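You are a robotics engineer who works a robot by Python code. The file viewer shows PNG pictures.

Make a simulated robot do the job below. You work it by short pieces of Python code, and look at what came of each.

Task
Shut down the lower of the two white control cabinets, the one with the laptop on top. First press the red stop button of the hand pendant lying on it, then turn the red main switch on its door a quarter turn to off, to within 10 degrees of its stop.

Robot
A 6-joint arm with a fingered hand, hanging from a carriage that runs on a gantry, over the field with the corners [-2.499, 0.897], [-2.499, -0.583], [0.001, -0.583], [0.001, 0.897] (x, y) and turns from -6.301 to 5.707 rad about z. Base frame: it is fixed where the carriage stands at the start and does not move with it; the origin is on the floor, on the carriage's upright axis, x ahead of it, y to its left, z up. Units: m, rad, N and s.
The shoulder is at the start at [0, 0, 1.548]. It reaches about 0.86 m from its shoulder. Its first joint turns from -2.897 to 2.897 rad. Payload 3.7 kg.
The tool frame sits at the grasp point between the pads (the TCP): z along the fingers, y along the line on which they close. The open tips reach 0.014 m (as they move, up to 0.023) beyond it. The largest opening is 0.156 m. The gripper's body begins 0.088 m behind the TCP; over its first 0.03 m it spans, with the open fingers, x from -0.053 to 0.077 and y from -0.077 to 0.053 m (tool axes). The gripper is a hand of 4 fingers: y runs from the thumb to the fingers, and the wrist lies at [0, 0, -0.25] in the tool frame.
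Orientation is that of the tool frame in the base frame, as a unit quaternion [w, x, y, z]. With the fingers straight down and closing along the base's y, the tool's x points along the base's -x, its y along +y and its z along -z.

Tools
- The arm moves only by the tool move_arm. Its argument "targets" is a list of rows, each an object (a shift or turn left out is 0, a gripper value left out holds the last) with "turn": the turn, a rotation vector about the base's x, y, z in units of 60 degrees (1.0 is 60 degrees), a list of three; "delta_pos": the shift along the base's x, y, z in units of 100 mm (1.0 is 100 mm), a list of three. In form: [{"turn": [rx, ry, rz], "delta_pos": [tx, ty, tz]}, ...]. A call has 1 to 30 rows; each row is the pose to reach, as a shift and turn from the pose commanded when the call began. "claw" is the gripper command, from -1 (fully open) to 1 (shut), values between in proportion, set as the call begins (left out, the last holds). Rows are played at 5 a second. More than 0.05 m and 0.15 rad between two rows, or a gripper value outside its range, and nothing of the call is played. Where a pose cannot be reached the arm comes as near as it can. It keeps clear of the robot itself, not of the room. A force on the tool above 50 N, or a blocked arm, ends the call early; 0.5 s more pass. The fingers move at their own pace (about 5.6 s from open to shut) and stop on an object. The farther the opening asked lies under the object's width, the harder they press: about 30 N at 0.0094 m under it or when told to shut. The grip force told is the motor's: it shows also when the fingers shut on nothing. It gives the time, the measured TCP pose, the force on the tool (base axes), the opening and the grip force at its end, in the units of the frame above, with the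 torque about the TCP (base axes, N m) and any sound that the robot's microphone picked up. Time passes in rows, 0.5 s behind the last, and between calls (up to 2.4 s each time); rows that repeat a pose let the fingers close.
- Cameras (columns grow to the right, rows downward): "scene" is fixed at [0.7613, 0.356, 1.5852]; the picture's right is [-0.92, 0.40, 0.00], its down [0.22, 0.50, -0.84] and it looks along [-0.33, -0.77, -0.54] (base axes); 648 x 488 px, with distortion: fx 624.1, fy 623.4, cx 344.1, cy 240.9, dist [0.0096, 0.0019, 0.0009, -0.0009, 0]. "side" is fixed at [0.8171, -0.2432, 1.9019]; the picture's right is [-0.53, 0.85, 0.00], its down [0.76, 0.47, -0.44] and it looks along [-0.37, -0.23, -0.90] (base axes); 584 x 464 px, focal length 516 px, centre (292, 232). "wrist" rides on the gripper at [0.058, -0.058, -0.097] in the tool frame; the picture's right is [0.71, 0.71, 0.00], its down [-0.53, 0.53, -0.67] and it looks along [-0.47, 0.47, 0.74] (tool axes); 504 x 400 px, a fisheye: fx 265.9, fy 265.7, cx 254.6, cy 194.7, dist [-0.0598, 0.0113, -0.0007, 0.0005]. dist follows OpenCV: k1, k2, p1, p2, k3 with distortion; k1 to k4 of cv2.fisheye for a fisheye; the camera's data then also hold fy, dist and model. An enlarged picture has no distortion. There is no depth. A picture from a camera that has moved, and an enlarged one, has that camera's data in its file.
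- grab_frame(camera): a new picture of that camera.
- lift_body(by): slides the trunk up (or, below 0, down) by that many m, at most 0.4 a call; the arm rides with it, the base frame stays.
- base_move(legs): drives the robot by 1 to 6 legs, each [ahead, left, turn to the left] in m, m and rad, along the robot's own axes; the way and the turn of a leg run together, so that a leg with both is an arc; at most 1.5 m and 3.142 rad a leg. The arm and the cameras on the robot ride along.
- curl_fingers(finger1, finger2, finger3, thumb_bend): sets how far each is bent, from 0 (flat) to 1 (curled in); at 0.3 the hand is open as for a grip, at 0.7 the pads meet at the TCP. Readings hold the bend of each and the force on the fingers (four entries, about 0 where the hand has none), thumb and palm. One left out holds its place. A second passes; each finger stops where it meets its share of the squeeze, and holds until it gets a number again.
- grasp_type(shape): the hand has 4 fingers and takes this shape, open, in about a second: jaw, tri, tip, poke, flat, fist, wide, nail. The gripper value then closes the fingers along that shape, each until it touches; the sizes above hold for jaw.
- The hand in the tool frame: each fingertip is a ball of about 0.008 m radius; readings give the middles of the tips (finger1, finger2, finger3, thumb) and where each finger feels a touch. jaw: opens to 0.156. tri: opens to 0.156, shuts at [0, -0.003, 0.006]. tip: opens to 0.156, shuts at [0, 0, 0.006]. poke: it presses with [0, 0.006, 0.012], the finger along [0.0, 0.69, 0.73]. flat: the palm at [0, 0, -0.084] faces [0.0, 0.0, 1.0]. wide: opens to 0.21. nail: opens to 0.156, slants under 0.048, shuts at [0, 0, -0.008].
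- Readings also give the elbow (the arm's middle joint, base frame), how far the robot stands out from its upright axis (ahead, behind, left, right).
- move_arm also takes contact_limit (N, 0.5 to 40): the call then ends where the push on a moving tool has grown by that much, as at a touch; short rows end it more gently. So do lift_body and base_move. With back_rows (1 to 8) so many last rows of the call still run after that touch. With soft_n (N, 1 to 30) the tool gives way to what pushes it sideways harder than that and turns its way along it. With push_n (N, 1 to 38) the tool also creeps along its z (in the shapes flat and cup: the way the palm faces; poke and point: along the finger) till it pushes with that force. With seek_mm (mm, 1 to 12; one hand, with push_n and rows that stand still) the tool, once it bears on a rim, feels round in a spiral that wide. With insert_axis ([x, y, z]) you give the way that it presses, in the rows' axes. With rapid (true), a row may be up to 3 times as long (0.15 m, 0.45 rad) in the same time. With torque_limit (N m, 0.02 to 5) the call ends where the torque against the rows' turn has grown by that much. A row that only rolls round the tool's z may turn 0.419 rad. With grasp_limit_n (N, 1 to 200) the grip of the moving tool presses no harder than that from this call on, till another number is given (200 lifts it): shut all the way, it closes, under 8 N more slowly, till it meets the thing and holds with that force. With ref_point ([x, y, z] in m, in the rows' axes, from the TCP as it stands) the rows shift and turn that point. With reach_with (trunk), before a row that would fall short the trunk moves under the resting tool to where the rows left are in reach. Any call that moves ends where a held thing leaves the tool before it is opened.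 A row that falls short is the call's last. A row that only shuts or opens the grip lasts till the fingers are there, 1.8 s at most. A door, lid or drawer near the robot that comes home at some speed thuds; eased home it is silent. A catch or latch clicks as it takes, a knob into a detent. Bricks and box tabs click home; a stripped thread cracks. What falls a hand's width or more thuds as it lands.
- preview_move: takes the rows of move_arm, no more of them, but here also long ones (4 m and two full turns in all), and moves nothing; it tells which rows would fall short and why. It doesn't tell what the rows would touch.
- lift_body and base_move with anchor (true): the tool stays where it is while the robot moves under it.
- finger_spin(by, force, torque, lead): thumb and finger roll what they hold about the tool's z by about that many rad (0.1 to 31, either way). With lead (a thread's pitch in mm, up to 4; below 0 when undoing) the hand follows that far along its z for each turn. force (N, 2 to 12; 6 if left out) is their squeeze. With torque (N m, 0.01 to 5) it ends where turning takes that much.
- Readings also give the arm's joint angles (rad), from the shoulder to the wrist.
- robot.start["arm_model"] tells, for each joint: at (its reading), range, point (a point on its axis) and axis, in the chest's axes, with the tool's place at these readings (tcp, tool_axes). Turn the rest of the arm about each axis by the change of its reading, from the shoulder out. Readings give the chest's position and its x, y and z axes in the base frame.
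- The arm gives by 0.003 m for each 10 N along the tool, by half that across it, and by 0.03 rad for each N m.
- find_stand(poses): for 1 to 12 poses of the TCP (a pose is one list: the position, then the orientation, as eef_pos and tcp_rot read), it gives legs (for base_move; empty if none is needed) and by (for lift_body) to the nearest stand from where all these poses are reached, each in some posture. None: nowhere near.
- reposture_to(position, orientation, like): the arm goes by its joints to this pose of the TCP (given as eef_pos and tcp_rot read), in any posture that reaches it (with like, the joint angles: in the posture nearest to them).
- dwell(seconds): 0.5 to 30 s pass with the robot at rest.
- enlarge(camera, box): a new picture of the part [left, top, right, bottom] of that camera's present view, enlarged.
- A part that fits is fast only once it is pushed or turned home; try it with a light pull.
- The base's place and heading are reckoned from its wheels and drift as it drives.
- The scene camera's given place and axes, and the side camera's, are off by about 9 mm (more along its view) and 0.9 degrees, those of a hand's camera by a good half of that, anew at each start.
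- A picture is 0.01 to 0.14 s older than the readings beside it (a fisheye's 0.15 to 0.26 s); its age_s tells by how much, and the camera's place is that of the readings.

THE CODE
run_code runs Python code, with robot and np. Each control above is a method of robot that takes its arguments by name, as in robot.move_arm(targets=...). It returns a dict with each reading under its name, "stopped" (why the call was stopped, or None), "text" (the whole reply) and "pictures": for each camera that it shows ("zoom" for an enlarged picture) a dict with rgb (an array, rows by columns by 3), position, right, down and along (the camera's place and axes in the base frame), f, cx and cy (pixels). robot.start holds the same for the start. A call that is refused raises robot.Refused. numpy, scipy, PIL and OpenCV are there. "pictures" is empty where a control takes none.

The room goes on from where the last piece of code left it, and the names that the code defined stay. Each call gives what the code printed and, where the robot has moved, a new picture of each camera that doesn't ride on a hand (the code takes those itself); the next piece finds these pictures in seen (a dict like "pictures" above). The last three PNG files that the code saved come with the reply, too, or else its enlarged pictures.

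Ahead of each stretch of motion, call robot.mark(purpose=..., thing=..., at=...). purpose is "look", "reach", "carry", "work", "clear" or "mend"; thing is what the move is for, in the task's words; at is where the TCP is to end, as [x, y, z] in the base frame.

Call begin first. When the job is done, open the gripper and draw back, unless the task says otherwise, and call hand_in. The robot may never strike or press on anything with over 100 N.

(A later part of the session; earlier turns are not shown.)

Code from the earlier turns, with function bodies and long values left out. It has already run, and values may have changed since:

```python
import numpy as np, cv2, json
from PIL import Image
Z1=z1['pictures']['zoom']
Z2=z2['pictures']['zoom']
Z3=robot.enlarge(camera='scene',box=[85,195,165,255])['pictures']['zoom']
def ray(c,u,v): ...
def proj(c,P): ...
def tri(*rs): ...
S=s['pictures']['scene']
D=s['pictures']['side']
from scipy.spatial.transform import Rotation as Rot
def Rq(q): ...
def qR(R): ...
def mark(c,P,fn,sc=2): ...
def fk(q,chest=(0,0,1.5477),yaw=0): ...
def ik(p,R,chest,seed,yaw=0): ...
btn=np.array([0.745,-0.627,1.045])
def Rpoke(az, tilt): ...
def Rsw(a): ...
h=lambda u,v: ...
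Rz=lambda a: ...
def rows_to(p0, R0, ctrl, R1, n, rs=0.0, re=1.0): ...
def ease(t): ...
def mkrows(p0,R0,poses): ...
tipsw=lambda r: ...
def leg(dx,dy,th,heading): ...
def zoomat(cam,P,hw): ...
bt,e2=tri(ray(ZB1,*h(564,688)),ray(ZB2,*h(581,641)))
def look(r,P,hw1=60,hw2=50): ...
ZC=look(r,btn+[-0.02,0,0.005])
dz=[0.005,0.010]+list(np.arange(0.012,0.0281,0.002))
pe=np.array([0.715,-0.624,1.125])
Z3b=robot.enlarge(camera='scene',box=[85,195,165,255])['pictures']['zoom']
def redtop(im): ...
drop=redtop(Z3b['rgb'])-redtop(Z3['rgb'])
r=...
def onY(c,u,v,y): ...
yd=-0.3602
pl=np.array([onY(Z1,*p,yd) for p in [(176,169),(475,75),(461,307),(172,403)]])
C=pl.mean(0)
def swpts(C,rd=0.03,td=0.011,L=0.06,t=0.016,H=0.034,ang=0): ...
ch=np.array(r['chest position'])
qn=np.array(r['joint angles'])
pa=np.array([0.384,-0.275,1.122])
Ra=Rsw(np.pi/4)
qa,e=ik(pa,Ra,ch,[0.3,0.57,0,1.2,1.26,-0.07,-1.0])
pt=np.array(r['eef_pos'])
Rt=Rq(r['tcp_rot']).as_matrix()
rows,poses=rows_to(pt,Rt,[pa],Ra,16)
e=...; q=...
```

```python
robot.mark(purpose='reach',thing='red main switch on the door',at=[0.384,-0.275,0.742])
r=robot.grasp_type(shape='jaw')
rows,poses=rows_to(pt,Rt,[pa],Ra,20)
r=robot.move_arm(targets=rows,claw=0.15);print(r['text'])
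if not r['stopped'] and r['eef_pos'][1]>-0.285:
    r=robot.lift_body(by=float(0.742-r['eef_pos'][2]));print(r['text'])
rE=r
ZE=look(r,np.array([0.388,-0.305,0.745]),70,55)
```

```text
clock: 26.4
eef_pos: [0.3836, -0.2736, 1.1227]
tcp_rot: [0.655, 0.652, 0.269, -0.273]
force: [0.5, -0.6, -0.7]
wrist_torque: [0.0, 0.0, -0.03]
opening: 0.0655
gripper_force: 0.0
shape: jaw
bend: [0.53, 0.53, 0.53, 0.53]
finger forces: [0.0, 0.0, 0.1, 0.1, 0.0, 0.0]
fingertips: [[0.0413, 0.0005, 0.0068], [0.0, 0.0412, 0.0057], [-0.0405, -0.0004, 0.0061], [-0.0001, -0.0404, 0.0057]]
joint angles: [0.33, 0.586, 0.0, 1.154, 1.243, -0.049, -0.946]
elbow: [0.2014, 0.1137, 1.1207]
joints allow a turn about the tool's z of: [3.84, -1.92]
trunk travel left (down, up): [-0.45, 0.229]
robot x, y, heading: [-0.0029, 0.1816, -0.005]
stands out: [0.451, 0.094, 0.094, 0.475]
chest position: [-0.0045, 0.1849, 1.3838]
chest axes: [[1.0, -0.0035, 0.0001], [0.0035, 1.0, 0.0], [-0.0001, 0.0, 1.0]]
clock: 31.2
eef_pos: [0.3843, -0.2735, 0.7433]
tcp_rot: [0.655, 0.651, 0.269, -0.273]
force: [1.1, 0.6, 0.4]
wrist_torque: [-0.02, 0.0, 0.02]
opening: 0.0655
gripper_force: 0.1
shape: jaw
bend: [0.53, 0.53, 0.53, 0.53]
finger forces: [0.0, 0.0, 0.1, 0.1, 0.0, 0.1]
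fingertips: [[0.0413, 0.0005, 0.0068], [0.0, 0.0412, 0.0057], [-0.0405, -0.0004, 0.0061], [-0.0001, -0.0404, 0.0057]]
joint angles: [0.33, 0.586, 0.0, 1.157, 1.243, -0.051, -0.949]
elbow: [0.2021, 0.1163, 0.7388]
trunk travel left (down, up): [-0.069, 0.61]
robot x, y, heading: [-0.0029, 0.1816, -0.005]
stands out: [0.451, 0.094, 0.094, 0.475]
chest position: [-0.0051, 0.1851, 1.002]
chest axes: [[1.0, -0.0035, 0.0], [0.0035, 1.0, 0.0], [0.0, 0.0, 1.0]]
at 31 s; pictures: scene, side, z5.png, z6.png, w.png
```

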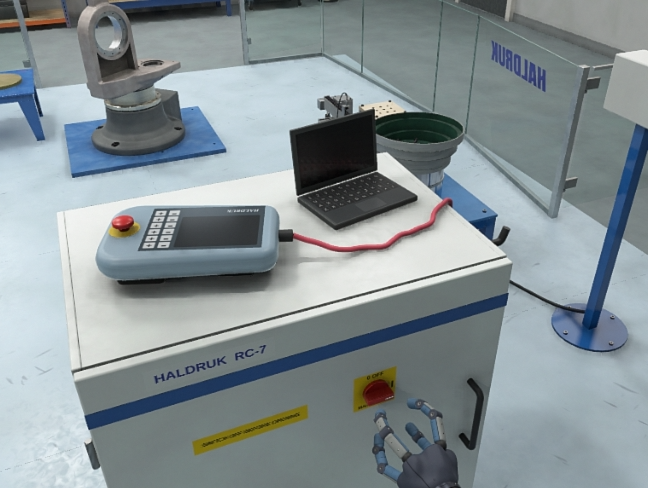

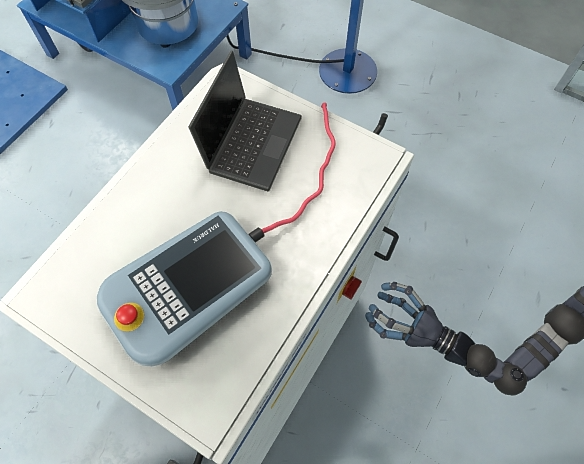

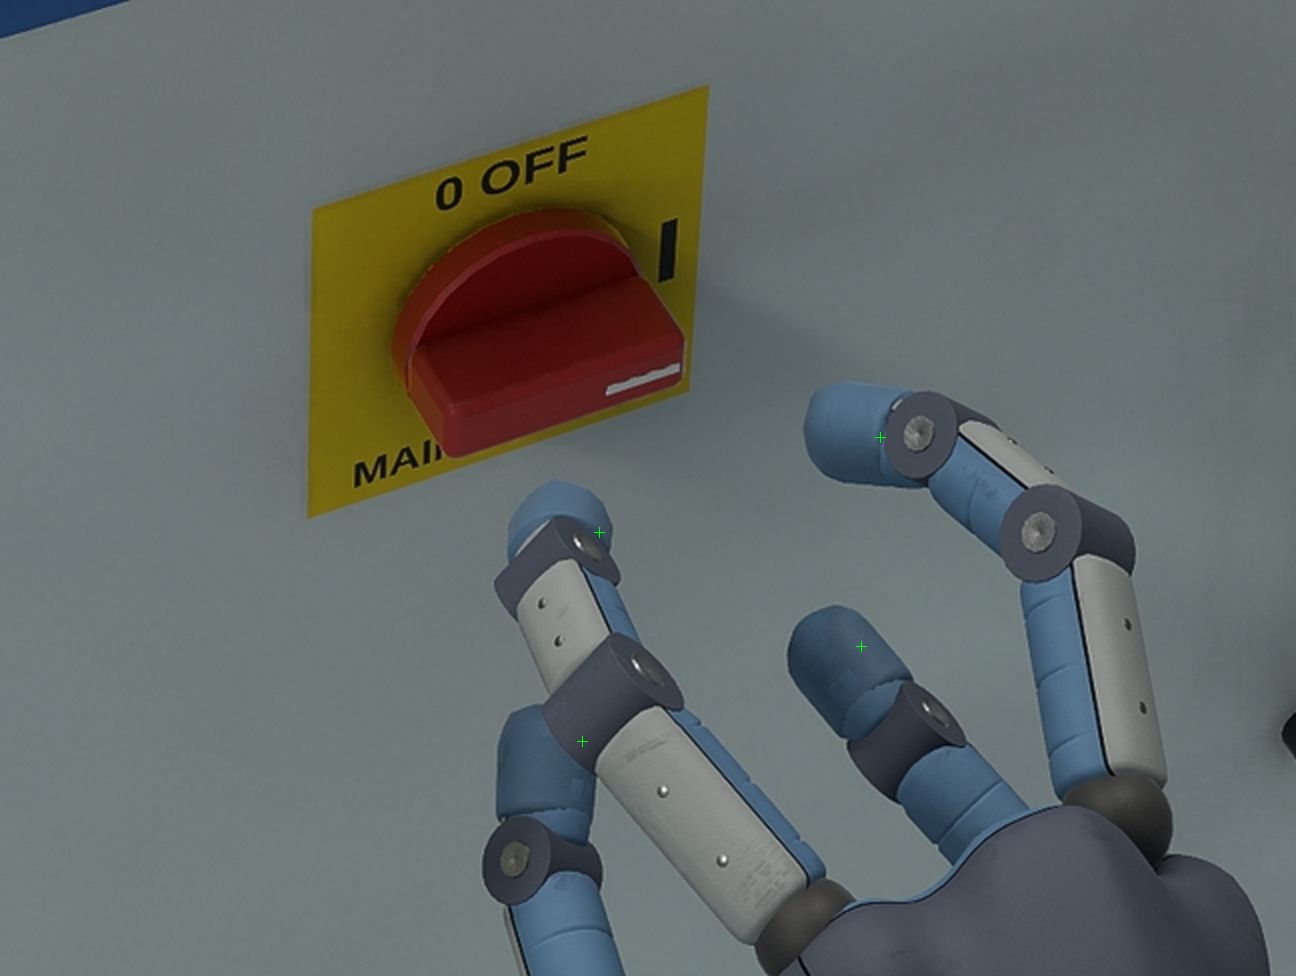

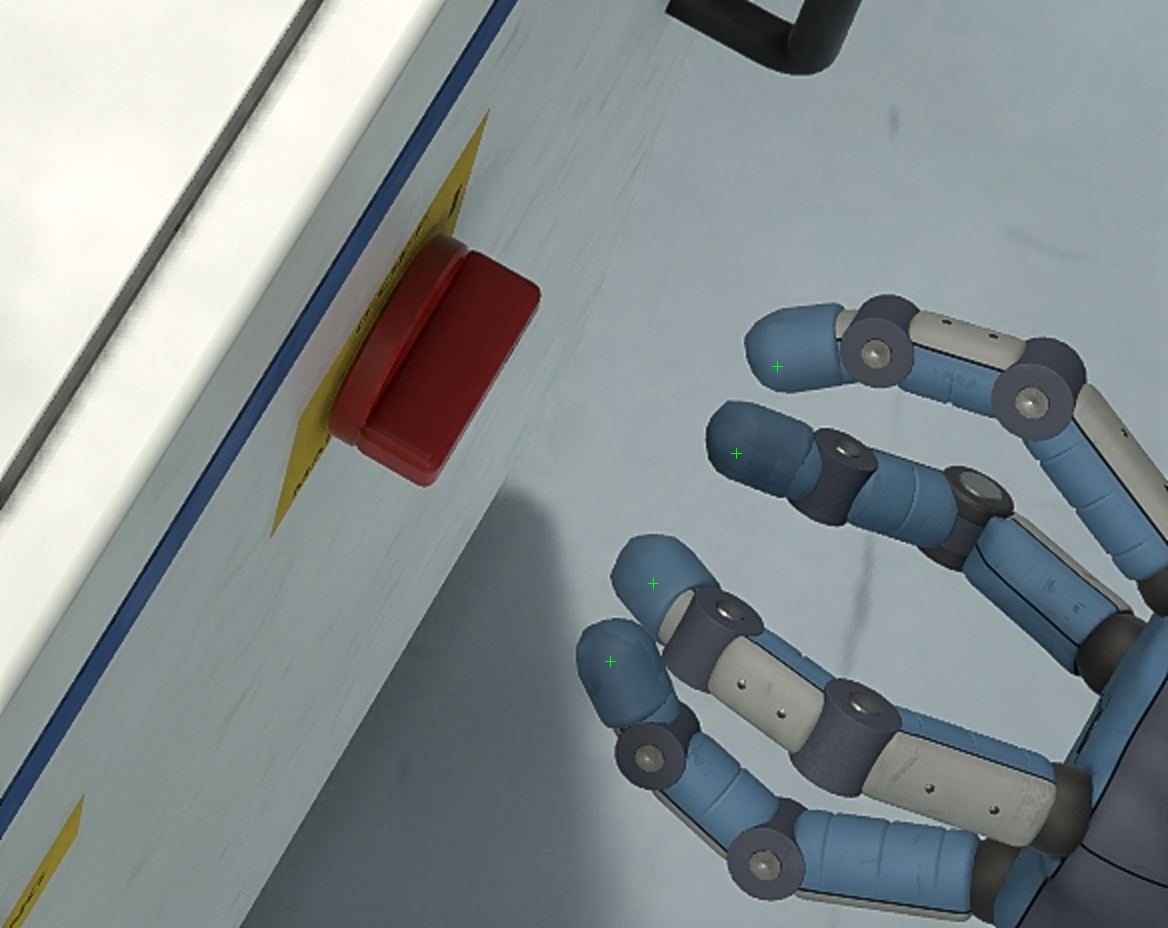

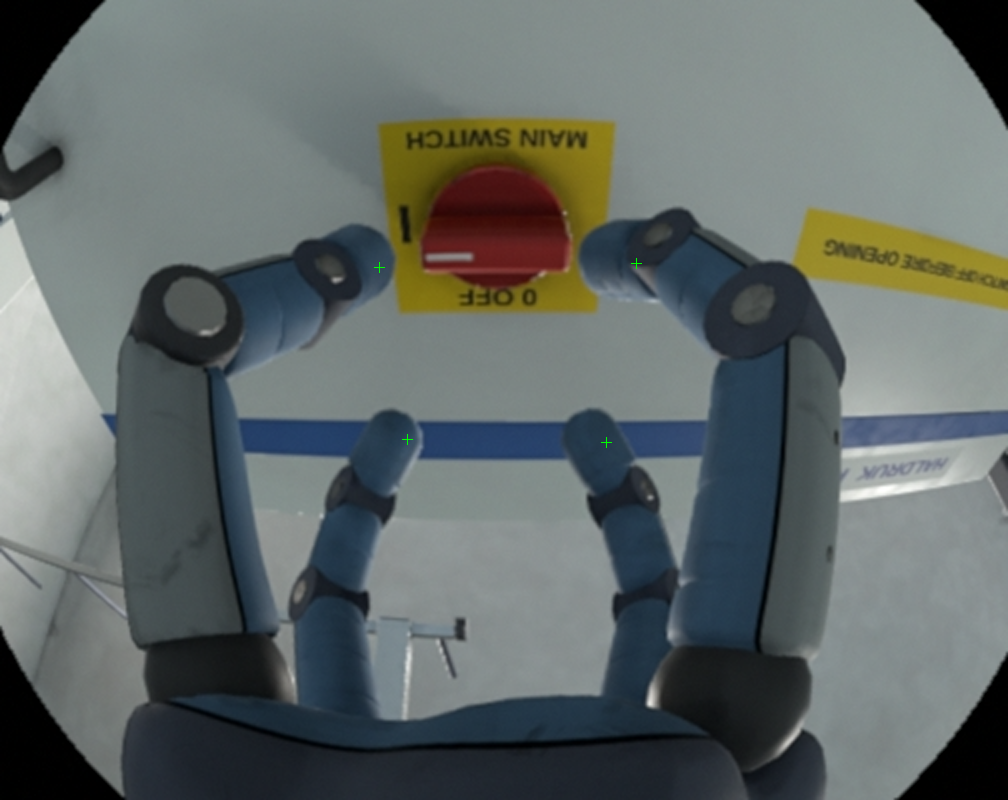

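```python
T=tipsw(r);obs=[((543,750),(615,657)),((560,529),(653,576)),((850,432),(786,350)),((832,650),(746,441))]
E=np.array([tri(ray(ZE[0],*h(*a)),ray(ZE[1],*h(*b_)))[0] for a,b_ in obs]);print(E-T,(E-T).mean(0))
PLc=np.array([tri(ray(ZE[0],*h(*a)),ray(ZE[1],*h(*b_)))[0] for a,b_ in [((313,209),(299,415)),((709,85),(490,108)),((307,518),(271,538))]]);print(PLc)
Cs=(PLc[1]+PLc[2])/2-(E-T).mean(0);print('switch centre on door',Cs)
Wc=ZE[2]
for p in [(379,123),(615,122),(596,311),(400,312)]: print(onY(Wc,*h(*p),Cs[1]))
print('stripe',[onY(Wc,*h(*p),Cs[1]) for p in [(105,414),(300,422),(500,423),(660,420),(900,416),(1000,411)]])
print('wrist tips',[ (onY(Wc,*h(*p),t[1])-t) for p,t in zip([(618,260),(594,438),(392,438),(358,260)],T)])
# door direction from the fixed cameras
for c,pp in ((S,[(74,381),(512,263)]),(D,[(225,463),(413,155)])):
    P=[]
    for p in pp:
        o,d=ray(c,*p);P.append(o+d*(0.953-o[2])/d[2])
    print(P,np.degrees(np.arctan2(*(P[0]-P[1])[[1,0]])))
```

```text
[[ 0.0042  0.0004  0.003 ]
 [ 0.004  -0.0009  0.0043]
 [ 0.0023 -0.0002  0.0052]
 [ 0.0023  0.0004  0.0036]] [ 0.0032 -0.0001  0.004 ]
[[ 0.4299 -0.3608  0.787 ]
 [ 0.3458 -0.3604  0.7872]
 [ 0.43   -0.3604  0.7028]]
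switch centre on door [ 0.3847 -0.3603  0.741 ]
[ 0.3388 -0.3603  0.6988]
[ 0.4216 -0.3603  0.699 ]
[ 0.4212 -0.3603  0.7807]
[ 0.3387 -0.3603  0.7813]
stripe [array([ 0.1202, -0.3603,  0.8482]), array([ 0.2738, -0.3603,  0.8491]), array([ 0.3804, -0.3603,  0.8478]), array([ 0.4618, -0.3603,  0.8459]), array([ 0.6338, -0.3603,  0.8468]), array([ 0.7652, -0.3603,  0.8458])]
wrist tips [array([-0.0044,  0.    , -0.0006]), array([-0.0039,  0.    , -0.0019]), array([-0.0046,  0.    , -0.0004]), array([-0.0046,  0.    , -0.002 ])]
[array([ 0.8578, -0.3617,  0.953 ]), array([ 0.1305, -0.3577,  0.953 ])] -0.31857017648917024
[array([ 0.8472, -0.357 ,  0.953 ]), array([ 0.118 , -0.3632,  0.953 ])] 0.4824550238965756
at 31 s; pictures: none, as the robot has not moved
```

```python
pt=np.array(r['eef_pos']);Rt=Rq(r['tcp_rot']).as_matrix()
pg=np.array([0.3846,-0.3345,0.7411])
rows,_=rows_to(pt,Rt,[pg+[0,0.03,0],pg],Rt,7)
robot.mark(purpose='reach',thing='red main switch on the door',at=list(map(float,pg)))
r=robot.move_arm(targets=rows,claw=0.33,contact_limit=8);print(r['text'])
if not r['stopped']:
    r=robot.move_arm(targets=[{'delta_pos':[0,0,0]}],claw=1);print(r['text'])
rF=r
ZF=look(r,np.array([0.388,-0.33,0.745]),55,45)
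```

```text
clock: 34.0
eef_pos: [0.3835, -0.3351, 0.7412]
tcp_rot: [0.655, 0.651, 0.269, -0.273]
force: [-0.3, 0.3, 0.2]
wrist_torque: [0.01, -0.02, -0.01]
opening: 0.052
gripper_force: 0.1
shape: jaw
bend: [0.57, 0.57, 0.57, 0.57]
finger forces: [0.0, 0.1, 0.0, 0.1, 0.1, 0.1]
fingertips: [[0.0338, -0.0003, 0.0058], [-0.0003, 0.0337, 0.0061], [-0.0347, 0.0002, 0.0064], [0.0003, -0.034, 0.0057]]
joint angles: [0.463, 0.689, 0.0, 0.929, 1.108, -0.016, -0.829]
elbow: [0.213, 0.0751, 0.761]
joints allow a turn about the tool's z of: [3.84, -2.094]
trunk travel left (down, up): [-0.069, 0.61]
robot x, y, heading: [-0.0029, 0.1816, -0.005]
stands out: [0.449, 0.094, 0.094, 0.536]
chest position: [-0.0051, 0.1849, 1.0023]
chest axes: [[1.0, -0.0035, -0.0001], [0.0035, 1.0, -0.0001], [0.0001, 0.0001, 1.0]]
clock: 36.3
eef_pos: [0.3851, -0.3362, 0.7393]
tcp_rot: [0.653, 0.653, 0.269, -0.272]
force: [0.2, -3.3, -0.2]
mean force: [0.05, -0.78, 0.13]
wrist_torque: [0.04, -0.09, -0.02]
opening: 0.0183
gripper_force: 30.3
shape: jaw
bend: [0.71, 0.67, 0.67, 0.66]
finger forces: [22.3, 22.6, 21.9, 0.0, 29.4, 0.1]
fingertips: [[0.0081, -0.0039, 0.003], [-0.0064, 0.0169, 0.004], [-0.0157, 0.0057, 0.0033], [0.0, -0.0124, 0.0036]]
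touch: [[0.0062, -0.0014, 0.0057], [-0.002, 0.0125, 0.0038], [-0.0131, 0.0027, 0.0039], [-0.0022, -0.0086, 0.0041]]
joint angles: [0.464, 0.693, 0.0, 0.918, 1.107, -0.016, -0.82]
elbow: [0.2125, 0.0753, 0.7657]
joints allow a turn about the tool's z of: [3.84, -2.094]
trunk travel left (down, up): [-0.069, 0.61]
robot x, y, heading: [-0.0029, 0.1815, -0.005]
stands out: [0.446, 0.094, 0.094, 0.536]
chest position: [-0.0038, 0.1844, 1.0021]
chest axes: [[1.0, -0.0035, -0.0001], [0.0035, 1.0, -0.0004], [0.0001, 0.0004, 1.0]]
at 36 s; pictures: scene, side, z5.png, z6.png, w.png
```

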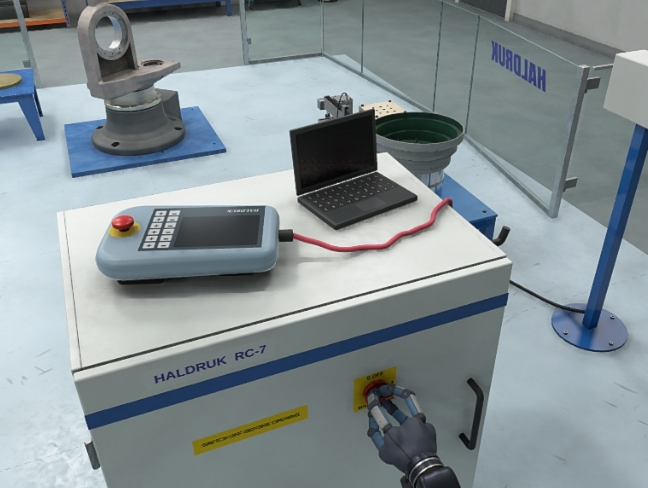

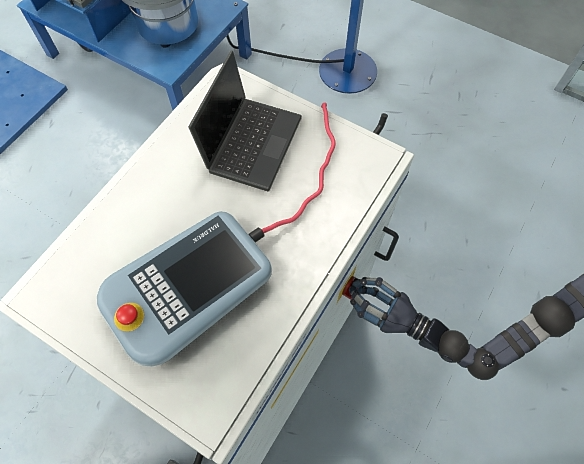

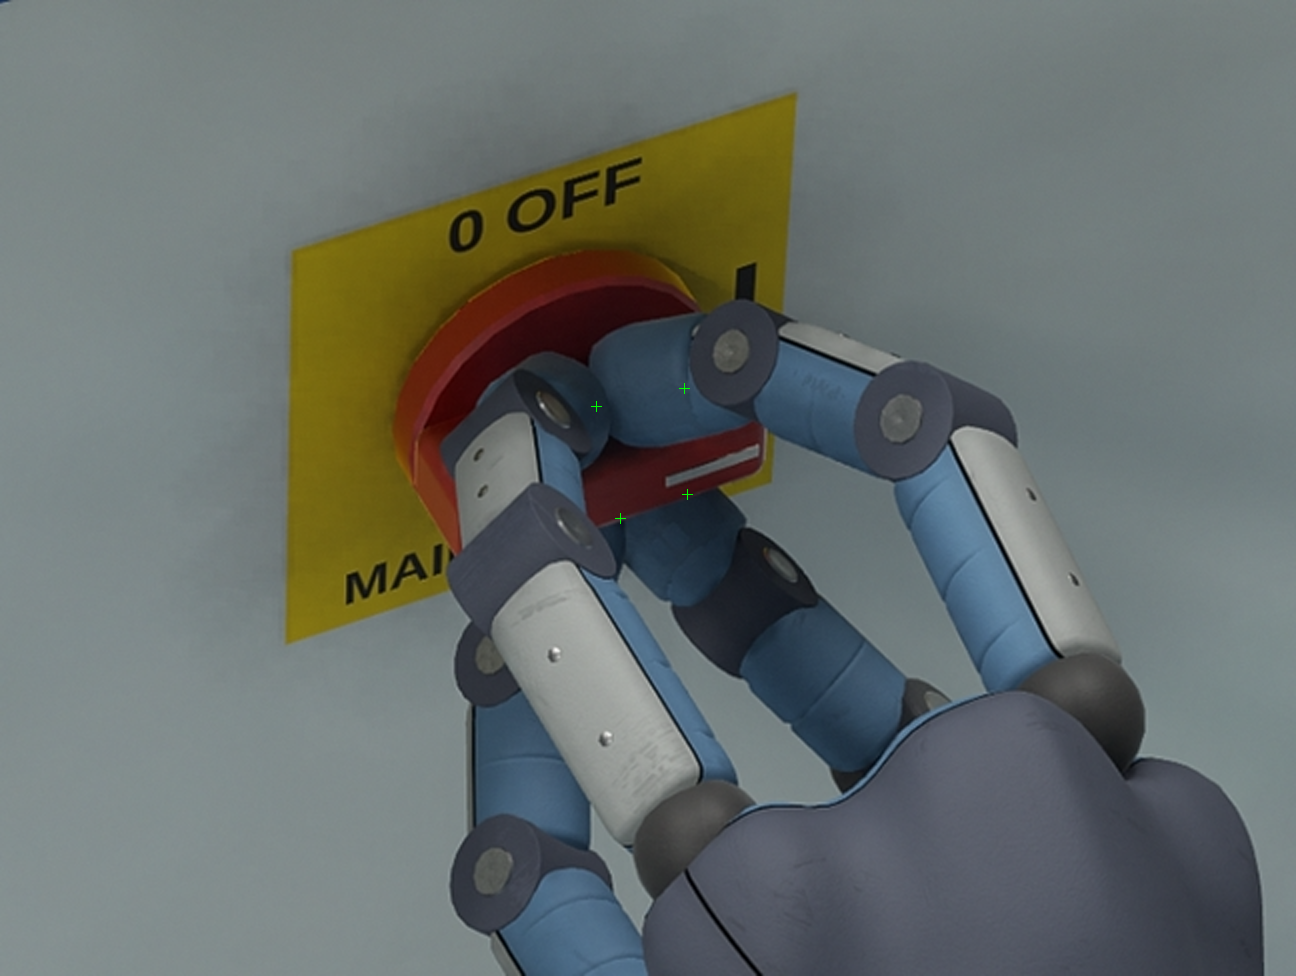

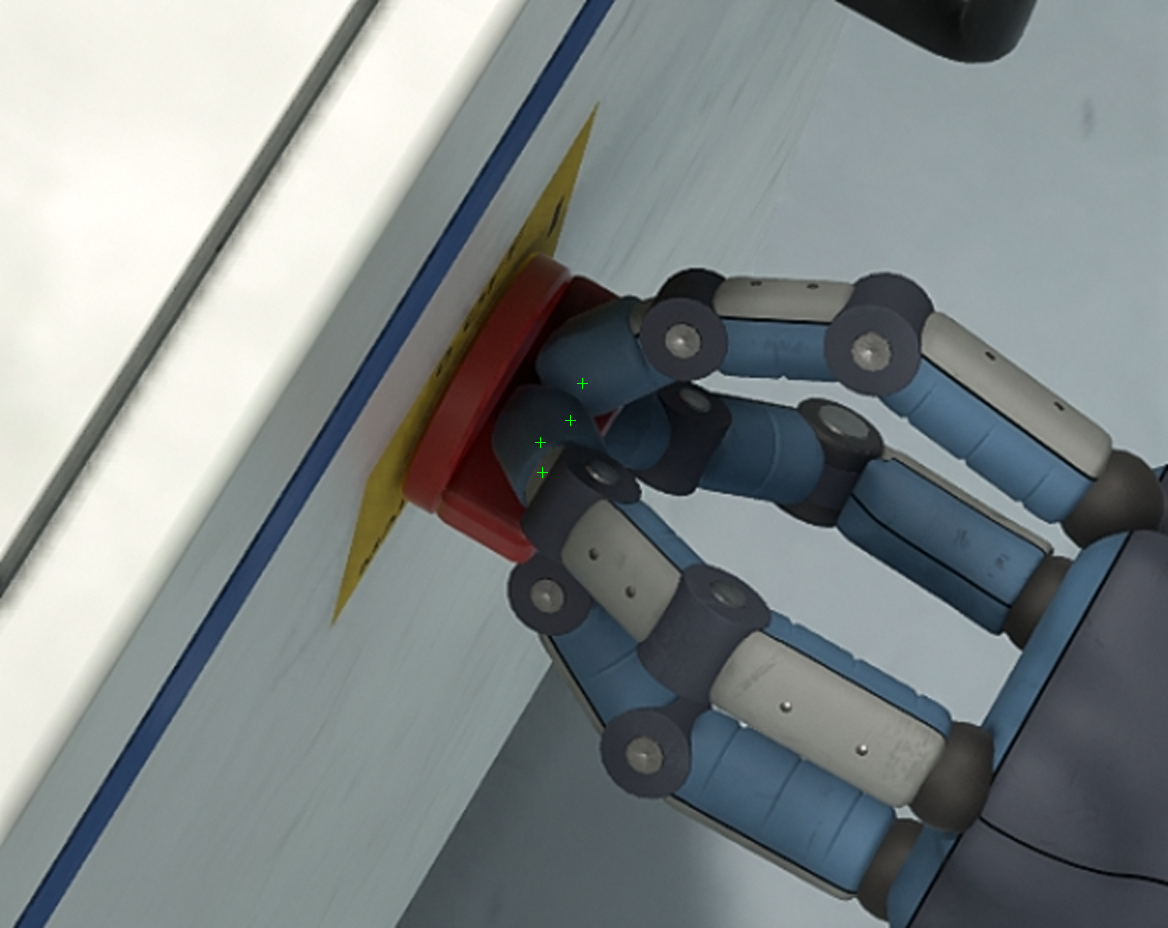

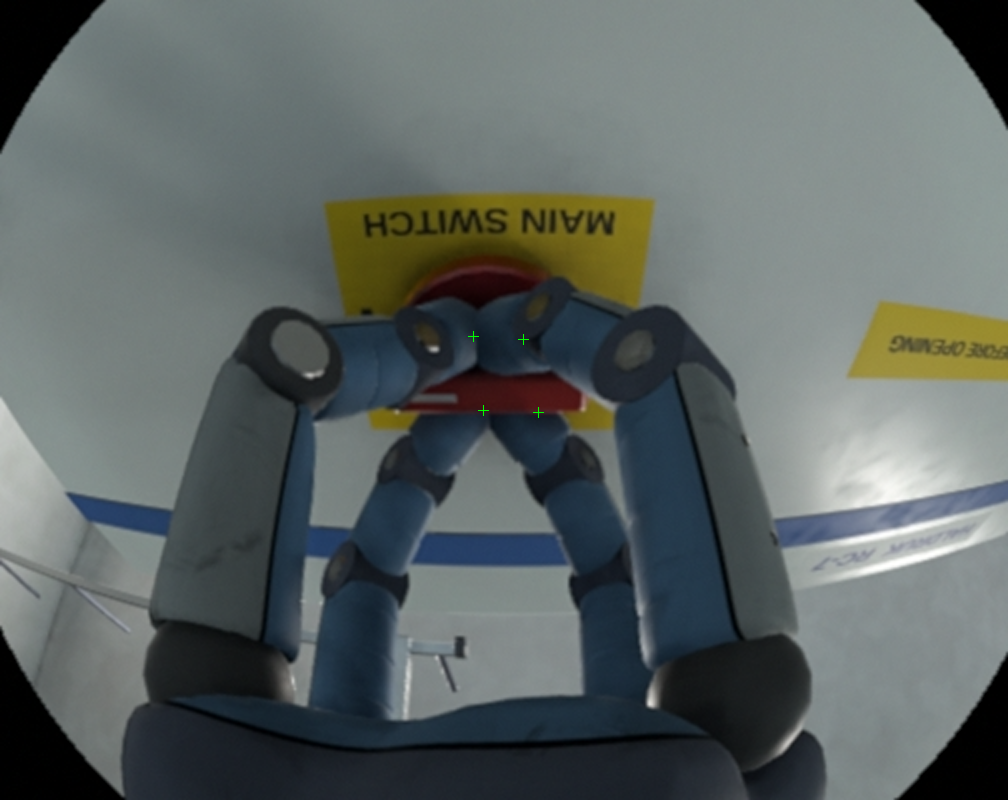

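```python
robot.mark(purpose='work',thing='red main switch on the door',at=[0.3826,-0.336,0.742])
A=np.radians(93);n=16
r=robot.move_arm(targets=[{'turn':[0,float(A*i/n/(np.pi/3)),0]} for i in range(1,n+1)],ref_point=[-0.0005,0,0.0025],torque_limit=1.3);print(r['text'])
rG=r
ZG=look(r,np.array([0.388,-0.33,0.745]),55,45)
```

```text
clock: 40.2
eef_pos: [0.3811, -0.3363, 0.7419]
tcp_rot: [0.257, 0.255, 0.66, -0.658]
force: [-1.9, -1.4, 0.1]
wrist_torque: [0.04, -0.3, 0.07]
opening: 0.0188
gripper_force: 30.4
shape: jaw
bend: [0.71, 0.66, 0.67, 0.66]
finger forces: [29.5, 34.9, 30.7, 0.0, 40.6, 0.1]
fingertips: [[0.0094, -0.0017, 0.0034], [-0.0058, 0.0173, 0.0041], [-0.0165, 0.0053, 0.0034], [0.0, -0.0124, 0.0036]]
touch: [[0.0063, 0.0017, 0.0059], [-0.0024, 0.0137, 0.0065], [-0.0129, 0.0005, 0.0057], [-0.0038, -0.0086, 0.0043]]
joint angles: [0.469, 0.665, 0.0, 0.993, 1.094, -0.042, -2.48]
elbow: [0.2079, 0.0779, 0.7545]
joints allow a turn about the tool's z of: [5.411, -0.524]
trunk travel left (down, up): [-0.069, 0.61]
robot x, y, heading: [-0.003, 0.1816, -0.005]
stands out: [0.441, 0.094, 0.094, 0.535]
chest position: [-0.0038, 0.1846, 1.0021]
chest axes: [[1.0, -0.0035, -0.0001], [0.0035, 1.0, -0.0003], [0.0001, 0.0003, 1.0]]
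heard: click
at 40 s; pictures: scene, side, z5.png, z6.png, w.png
```

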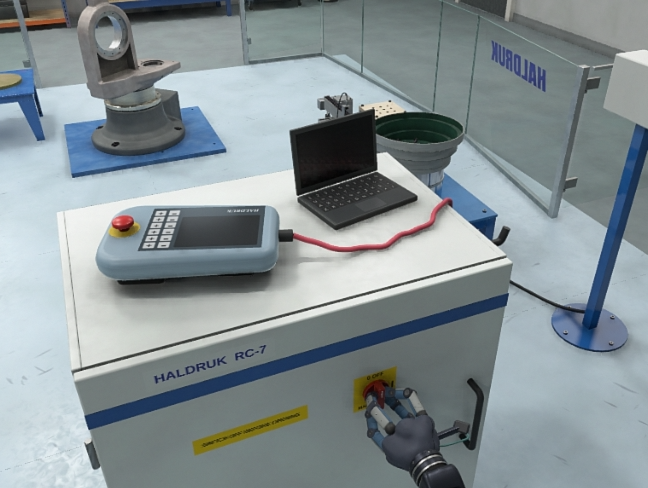

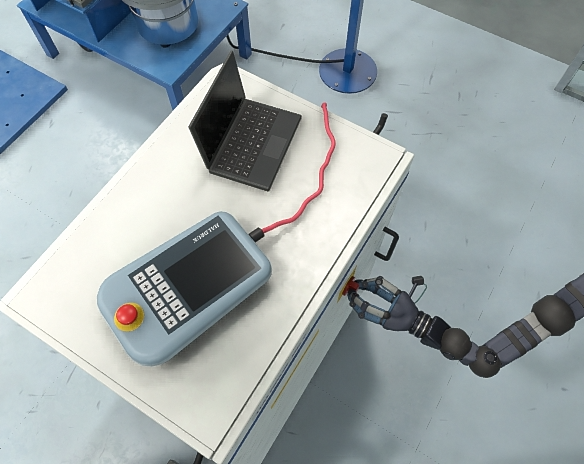

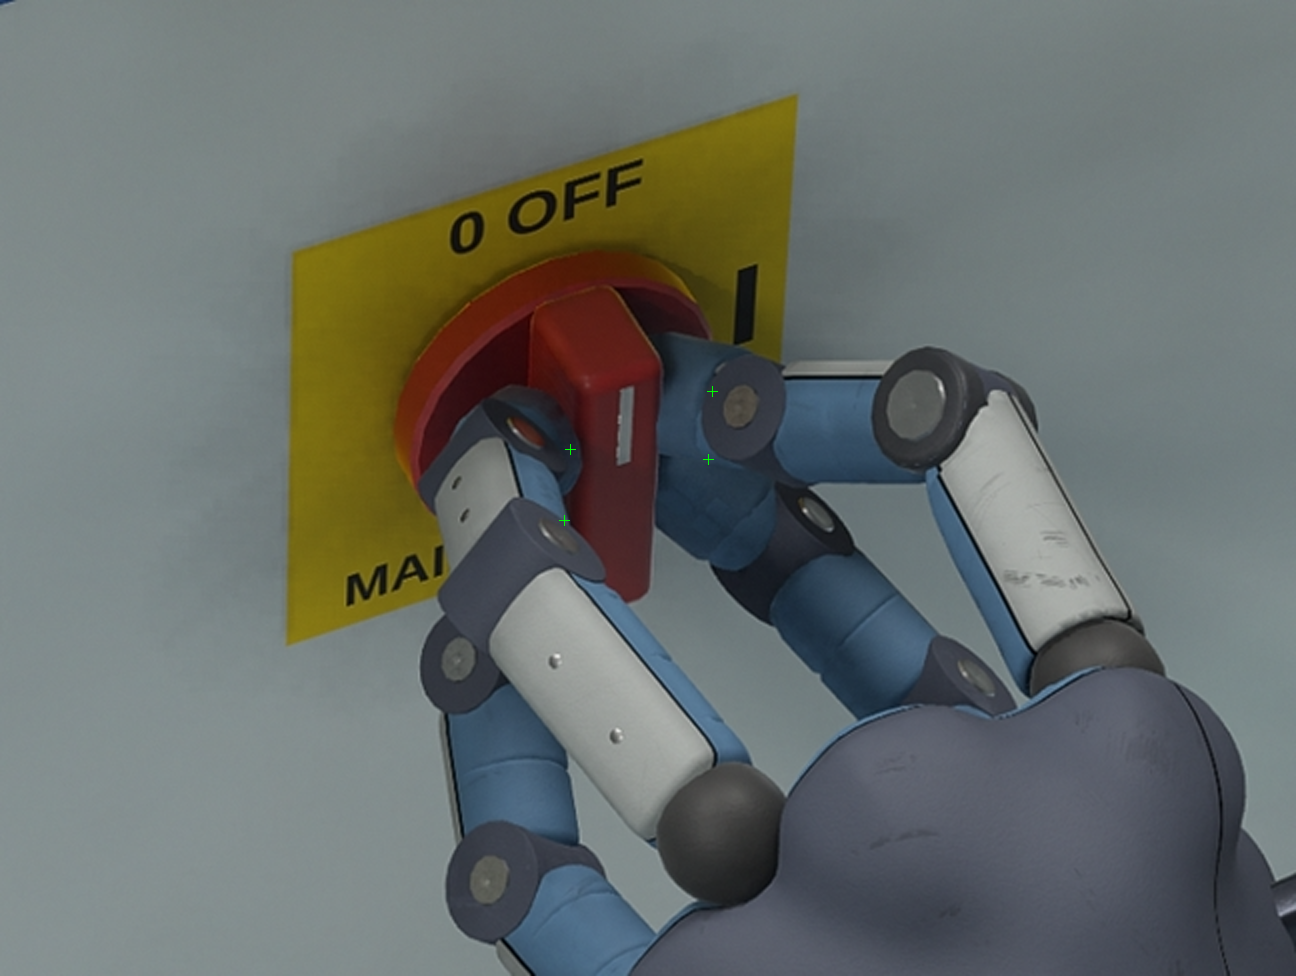

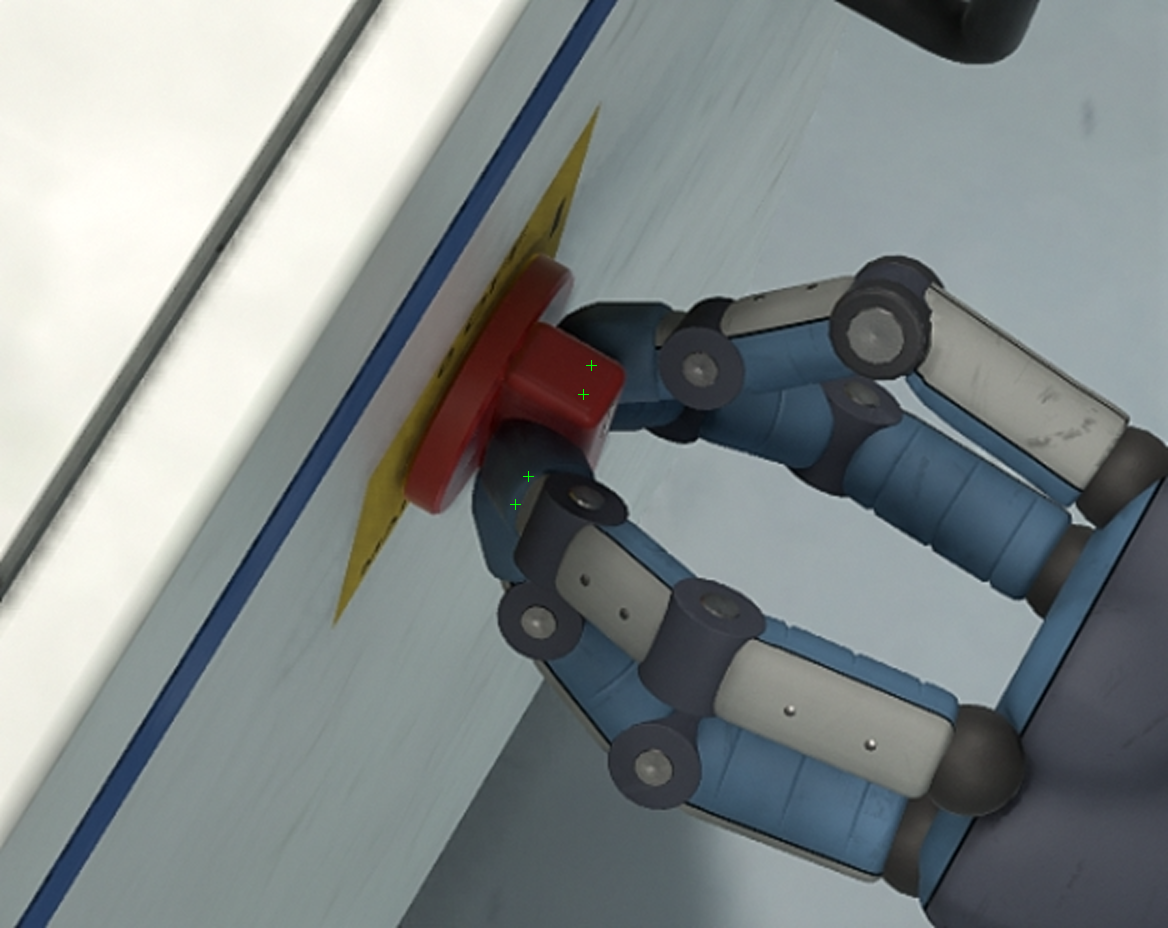

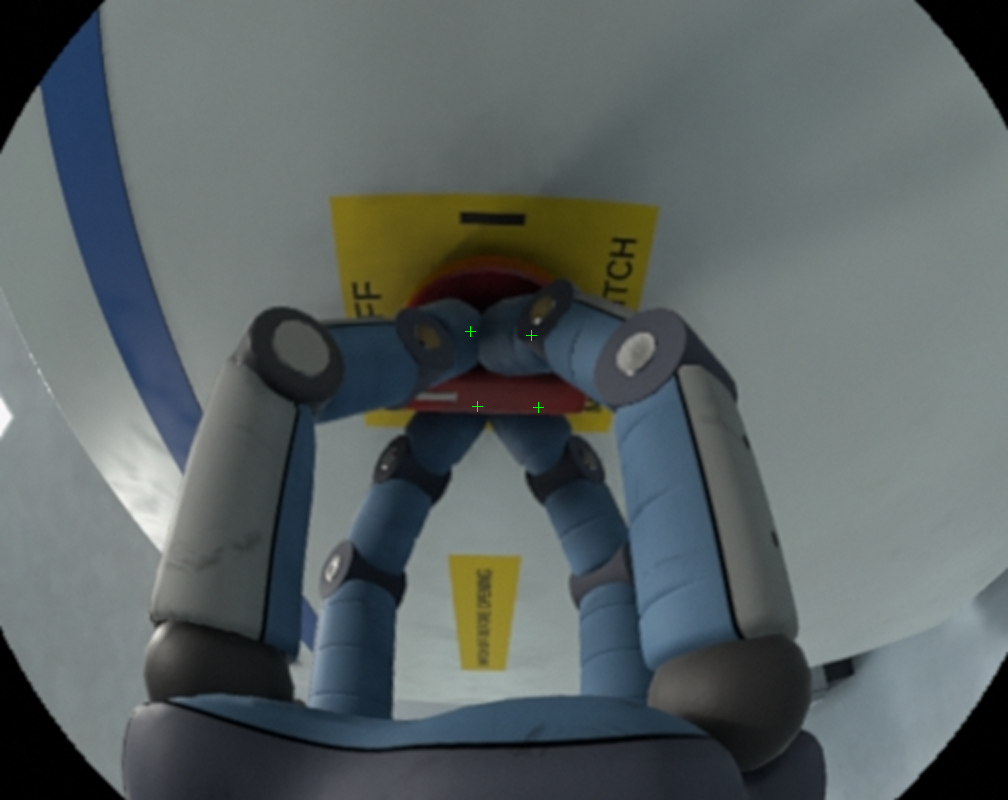

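```python
pt=np.array(r['eef_pos']);Rt=Rq(r['tcp_rot']).as_matrix()
pe=pt+[0,0.125,0]
rows,_=rows_to(pt,Rt,[pe],Rt,9)
robot.mark(purpose='clear',thing='red main switch on the door',at=list(map(float,pe)))
r=robot.move_arm(targets=[{'delta_pos':[0,0,0]}],claw=0.3);print(r['opening'],r['finger forces'],r['force'])
if max(r['finger forces'])<2:
    r=robot.move_arm(targets=rows,claw=-1);print(r['text'])
Z1b=robot.enlarge(camera='scene',box=[335,355,415,425])['pictures']['zoom']
Z3c=robot.enlarge(camera='scene',box=[85,195,165,255])['pictures']['zoom']
Image.fromarray(np.vstack([np.hstack([Z1['rgb'],Z1b['rgb']]),np.hstack([Z3['rgb'],Z3c['rgb']])])).save('final.png')
def ang(Z):
    im=Z['rgb'].astype(int);red=((im[...,0]>im[...,1]*1.8)&(im[...,0]>50)).astype(np.uint8)
    hull=np.zeros_like(red);cv2.fillConvexPoly(hull,cv2.convexHull(cv2.findNonZero(red)),1);hull=cv2.erode(hull,np.ones((7,7),np.uint8))
    v,u=np.where((hull>0)&(im[...,2]>110));P=np.array([onY(Z,a,b,-0.333) for a,b in zip(u,v)])[:,[0,2]]
    d=np.linalg.svd(P-P.mean(0))[2][0];return np.degrees(np.arctan2(d[1],-d[0]))%180,len(u)
print('pointer angle before/after',ang(Z1),ang(Z1b),'button px lower',redtop(Z3c['rgb'])-redtop(Z3['rgb']))
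```

```text
0.056 [0.0, 0.0, 0.0, 0.0, 0.0, 0.0] [-0.2, -0.5, -0.4]
clock: 44.2
eef_pos: [0.3814, -0.2088, 0.7423]
tcp_rot: [0.254, 0.252, 0.661, -0.66]
force: [-0.3, 0.1, 0.2]
wrist_torque: [0.01, -0.01, 0.02]
opening: 0.1561
gripper_force: 0.1
shape: jaw
bend: [0.3, 0.3, 0.3, 0.3]
finger forces: [0.1, 0.0, 0.0, 0.0, 0.0, 0.0]
fingertips: [[0.0855, -0.0001, 0.0065], [-0.0006, 0.0864, 0.0068], [-0.0866, -0.0004, 0.0067], [0.0003, -0.0862, 0.0058]]
joint angles: [0.18, 0.511, 0.0, 1.318, 1.391, -0.047, -2.663]
elbow: [0.1908, 0.1492, 0.7254]
joints allow a turn about the tool's z of: [5.585, -0.349]
trunk travel left (down, up): [-0.069, 0.61]
robot x, y, heading: [-0.0029, 0.1816, -0.005]
stands out: [0.464, 0.094, 0.094, 0.409]
chest position: [-0.0041, 0.186, 1.0028]
chest axes: [[1.0, -0.0035, 0.0], [0.0035, 1.0, 0.0], [0.0, 0.0, 1.0]]
pointer angle before/after (np.float64(179.95304475215576), 326) (np.float64(65.23540894967022), 417) button px lower 24
at 44 s; pictures: scene, side, final.png
```

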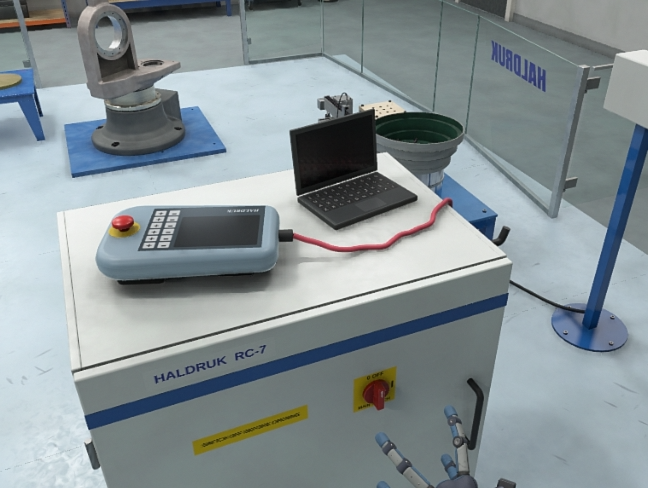

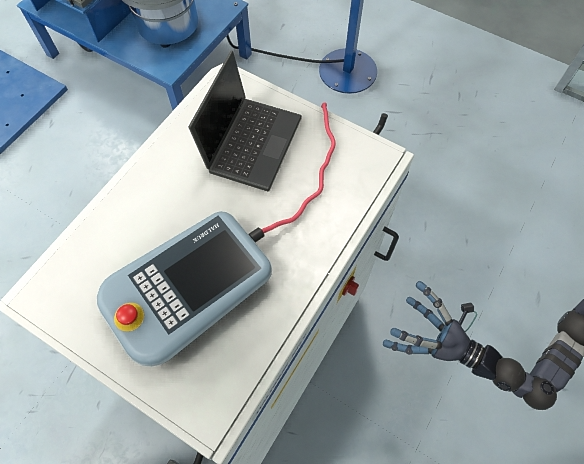

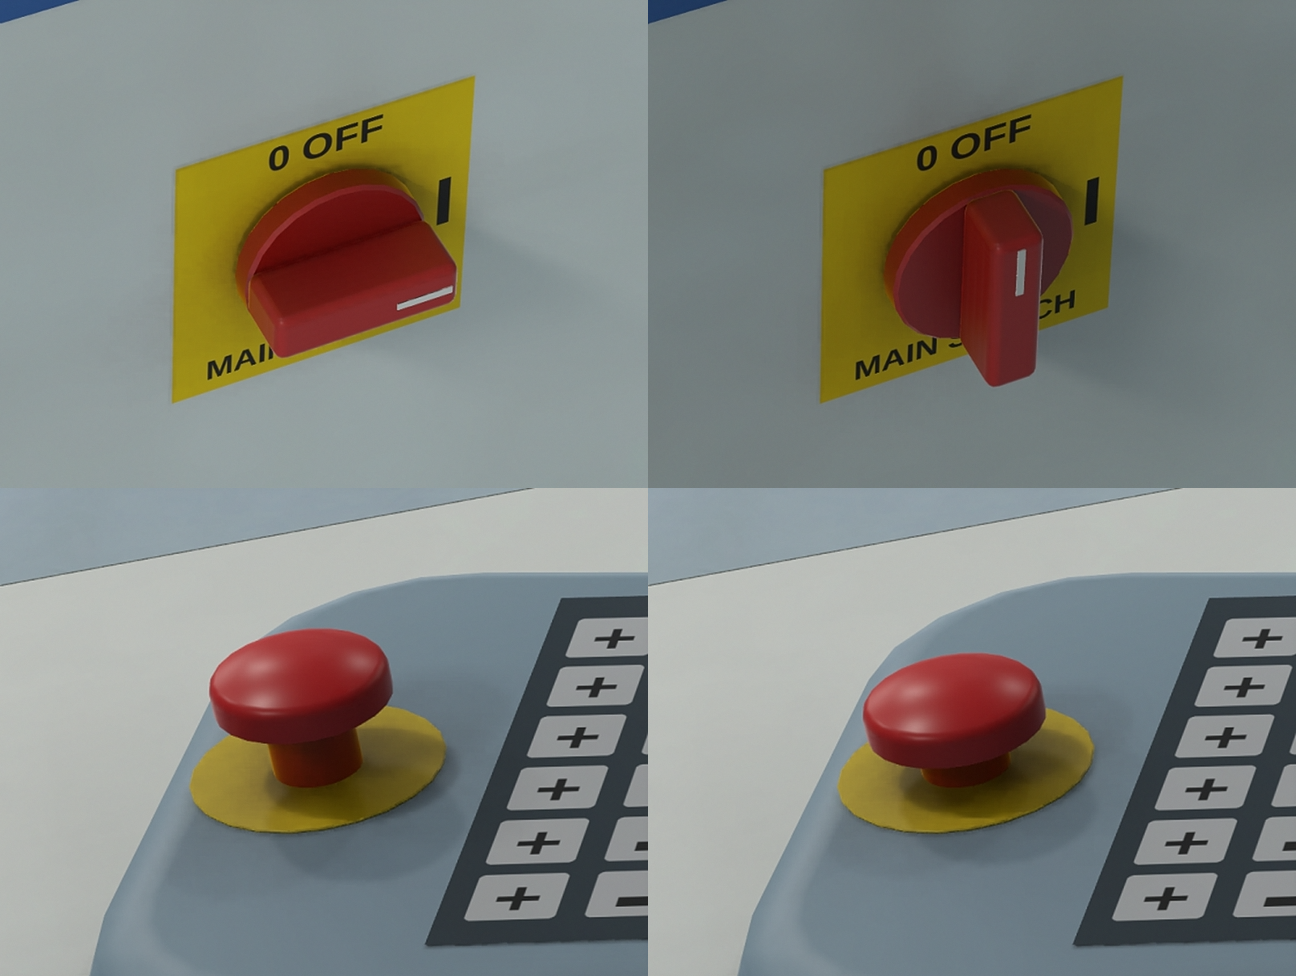

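```python
Z=Z1b;im=Z['rgb'].astype(int);red=((im[...,0]>im[...,1]*1.8)&(im[...,0]>50)).astype(np.uint8)
hull=np.zeros_like(red);cv2.fillConvexPoly(hull,cv2.convexHull(cv2.findNonZero(red)),1);hull=cv2.erode(hull,np.ones((7,7),np.uint8))
n,lab,st,_=cv2.connectedComponentsWithStats(((hull>0)&(im[...,2]>110)).astype(np.uint8));print(st[1:])
v,u=np.where(lab==1+st[1:,4].argmax());P=np.array([onY(Z,a,b,-0.333) for a,b in zip(u,v)])[:,[0,2]]
d=np.linalg.svd(P-P.mean(0))[2][0];print('white mark',np.degrees(np.arctan2(d[1],-d[0]))%180)
d=onY(Z,1042-648,240,-0.333)-onY(Z,1035-648,372,-0.333);print('bar edge',np.degrees(np.arctan2(d[2],-d[0])))
mark(robot.grab_frame(camera='wrist')['pictures']['wrist'],None,'w.png')
```

```text
[[368 250   9  46 329]
 [312 356  19  16  88]]
white mark 89.98446995420709
bar edge 89.86451197948041
at 44 s; pictures: w.png
```

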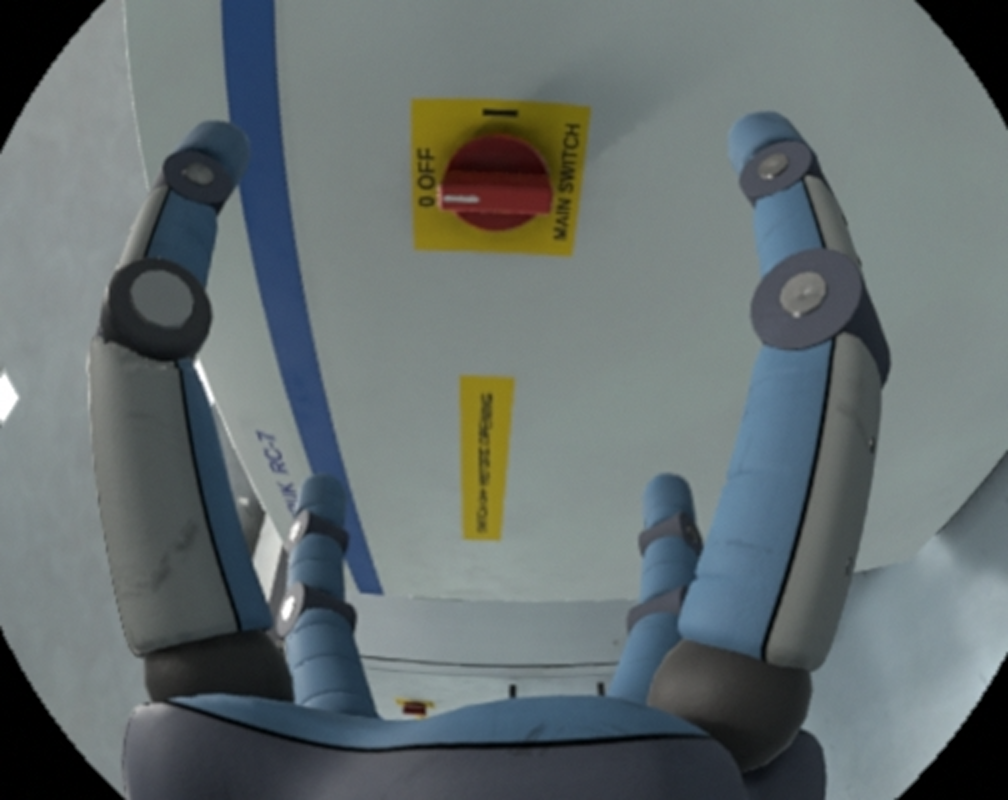

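Request:
hand_in()

```text
Handed in.
```

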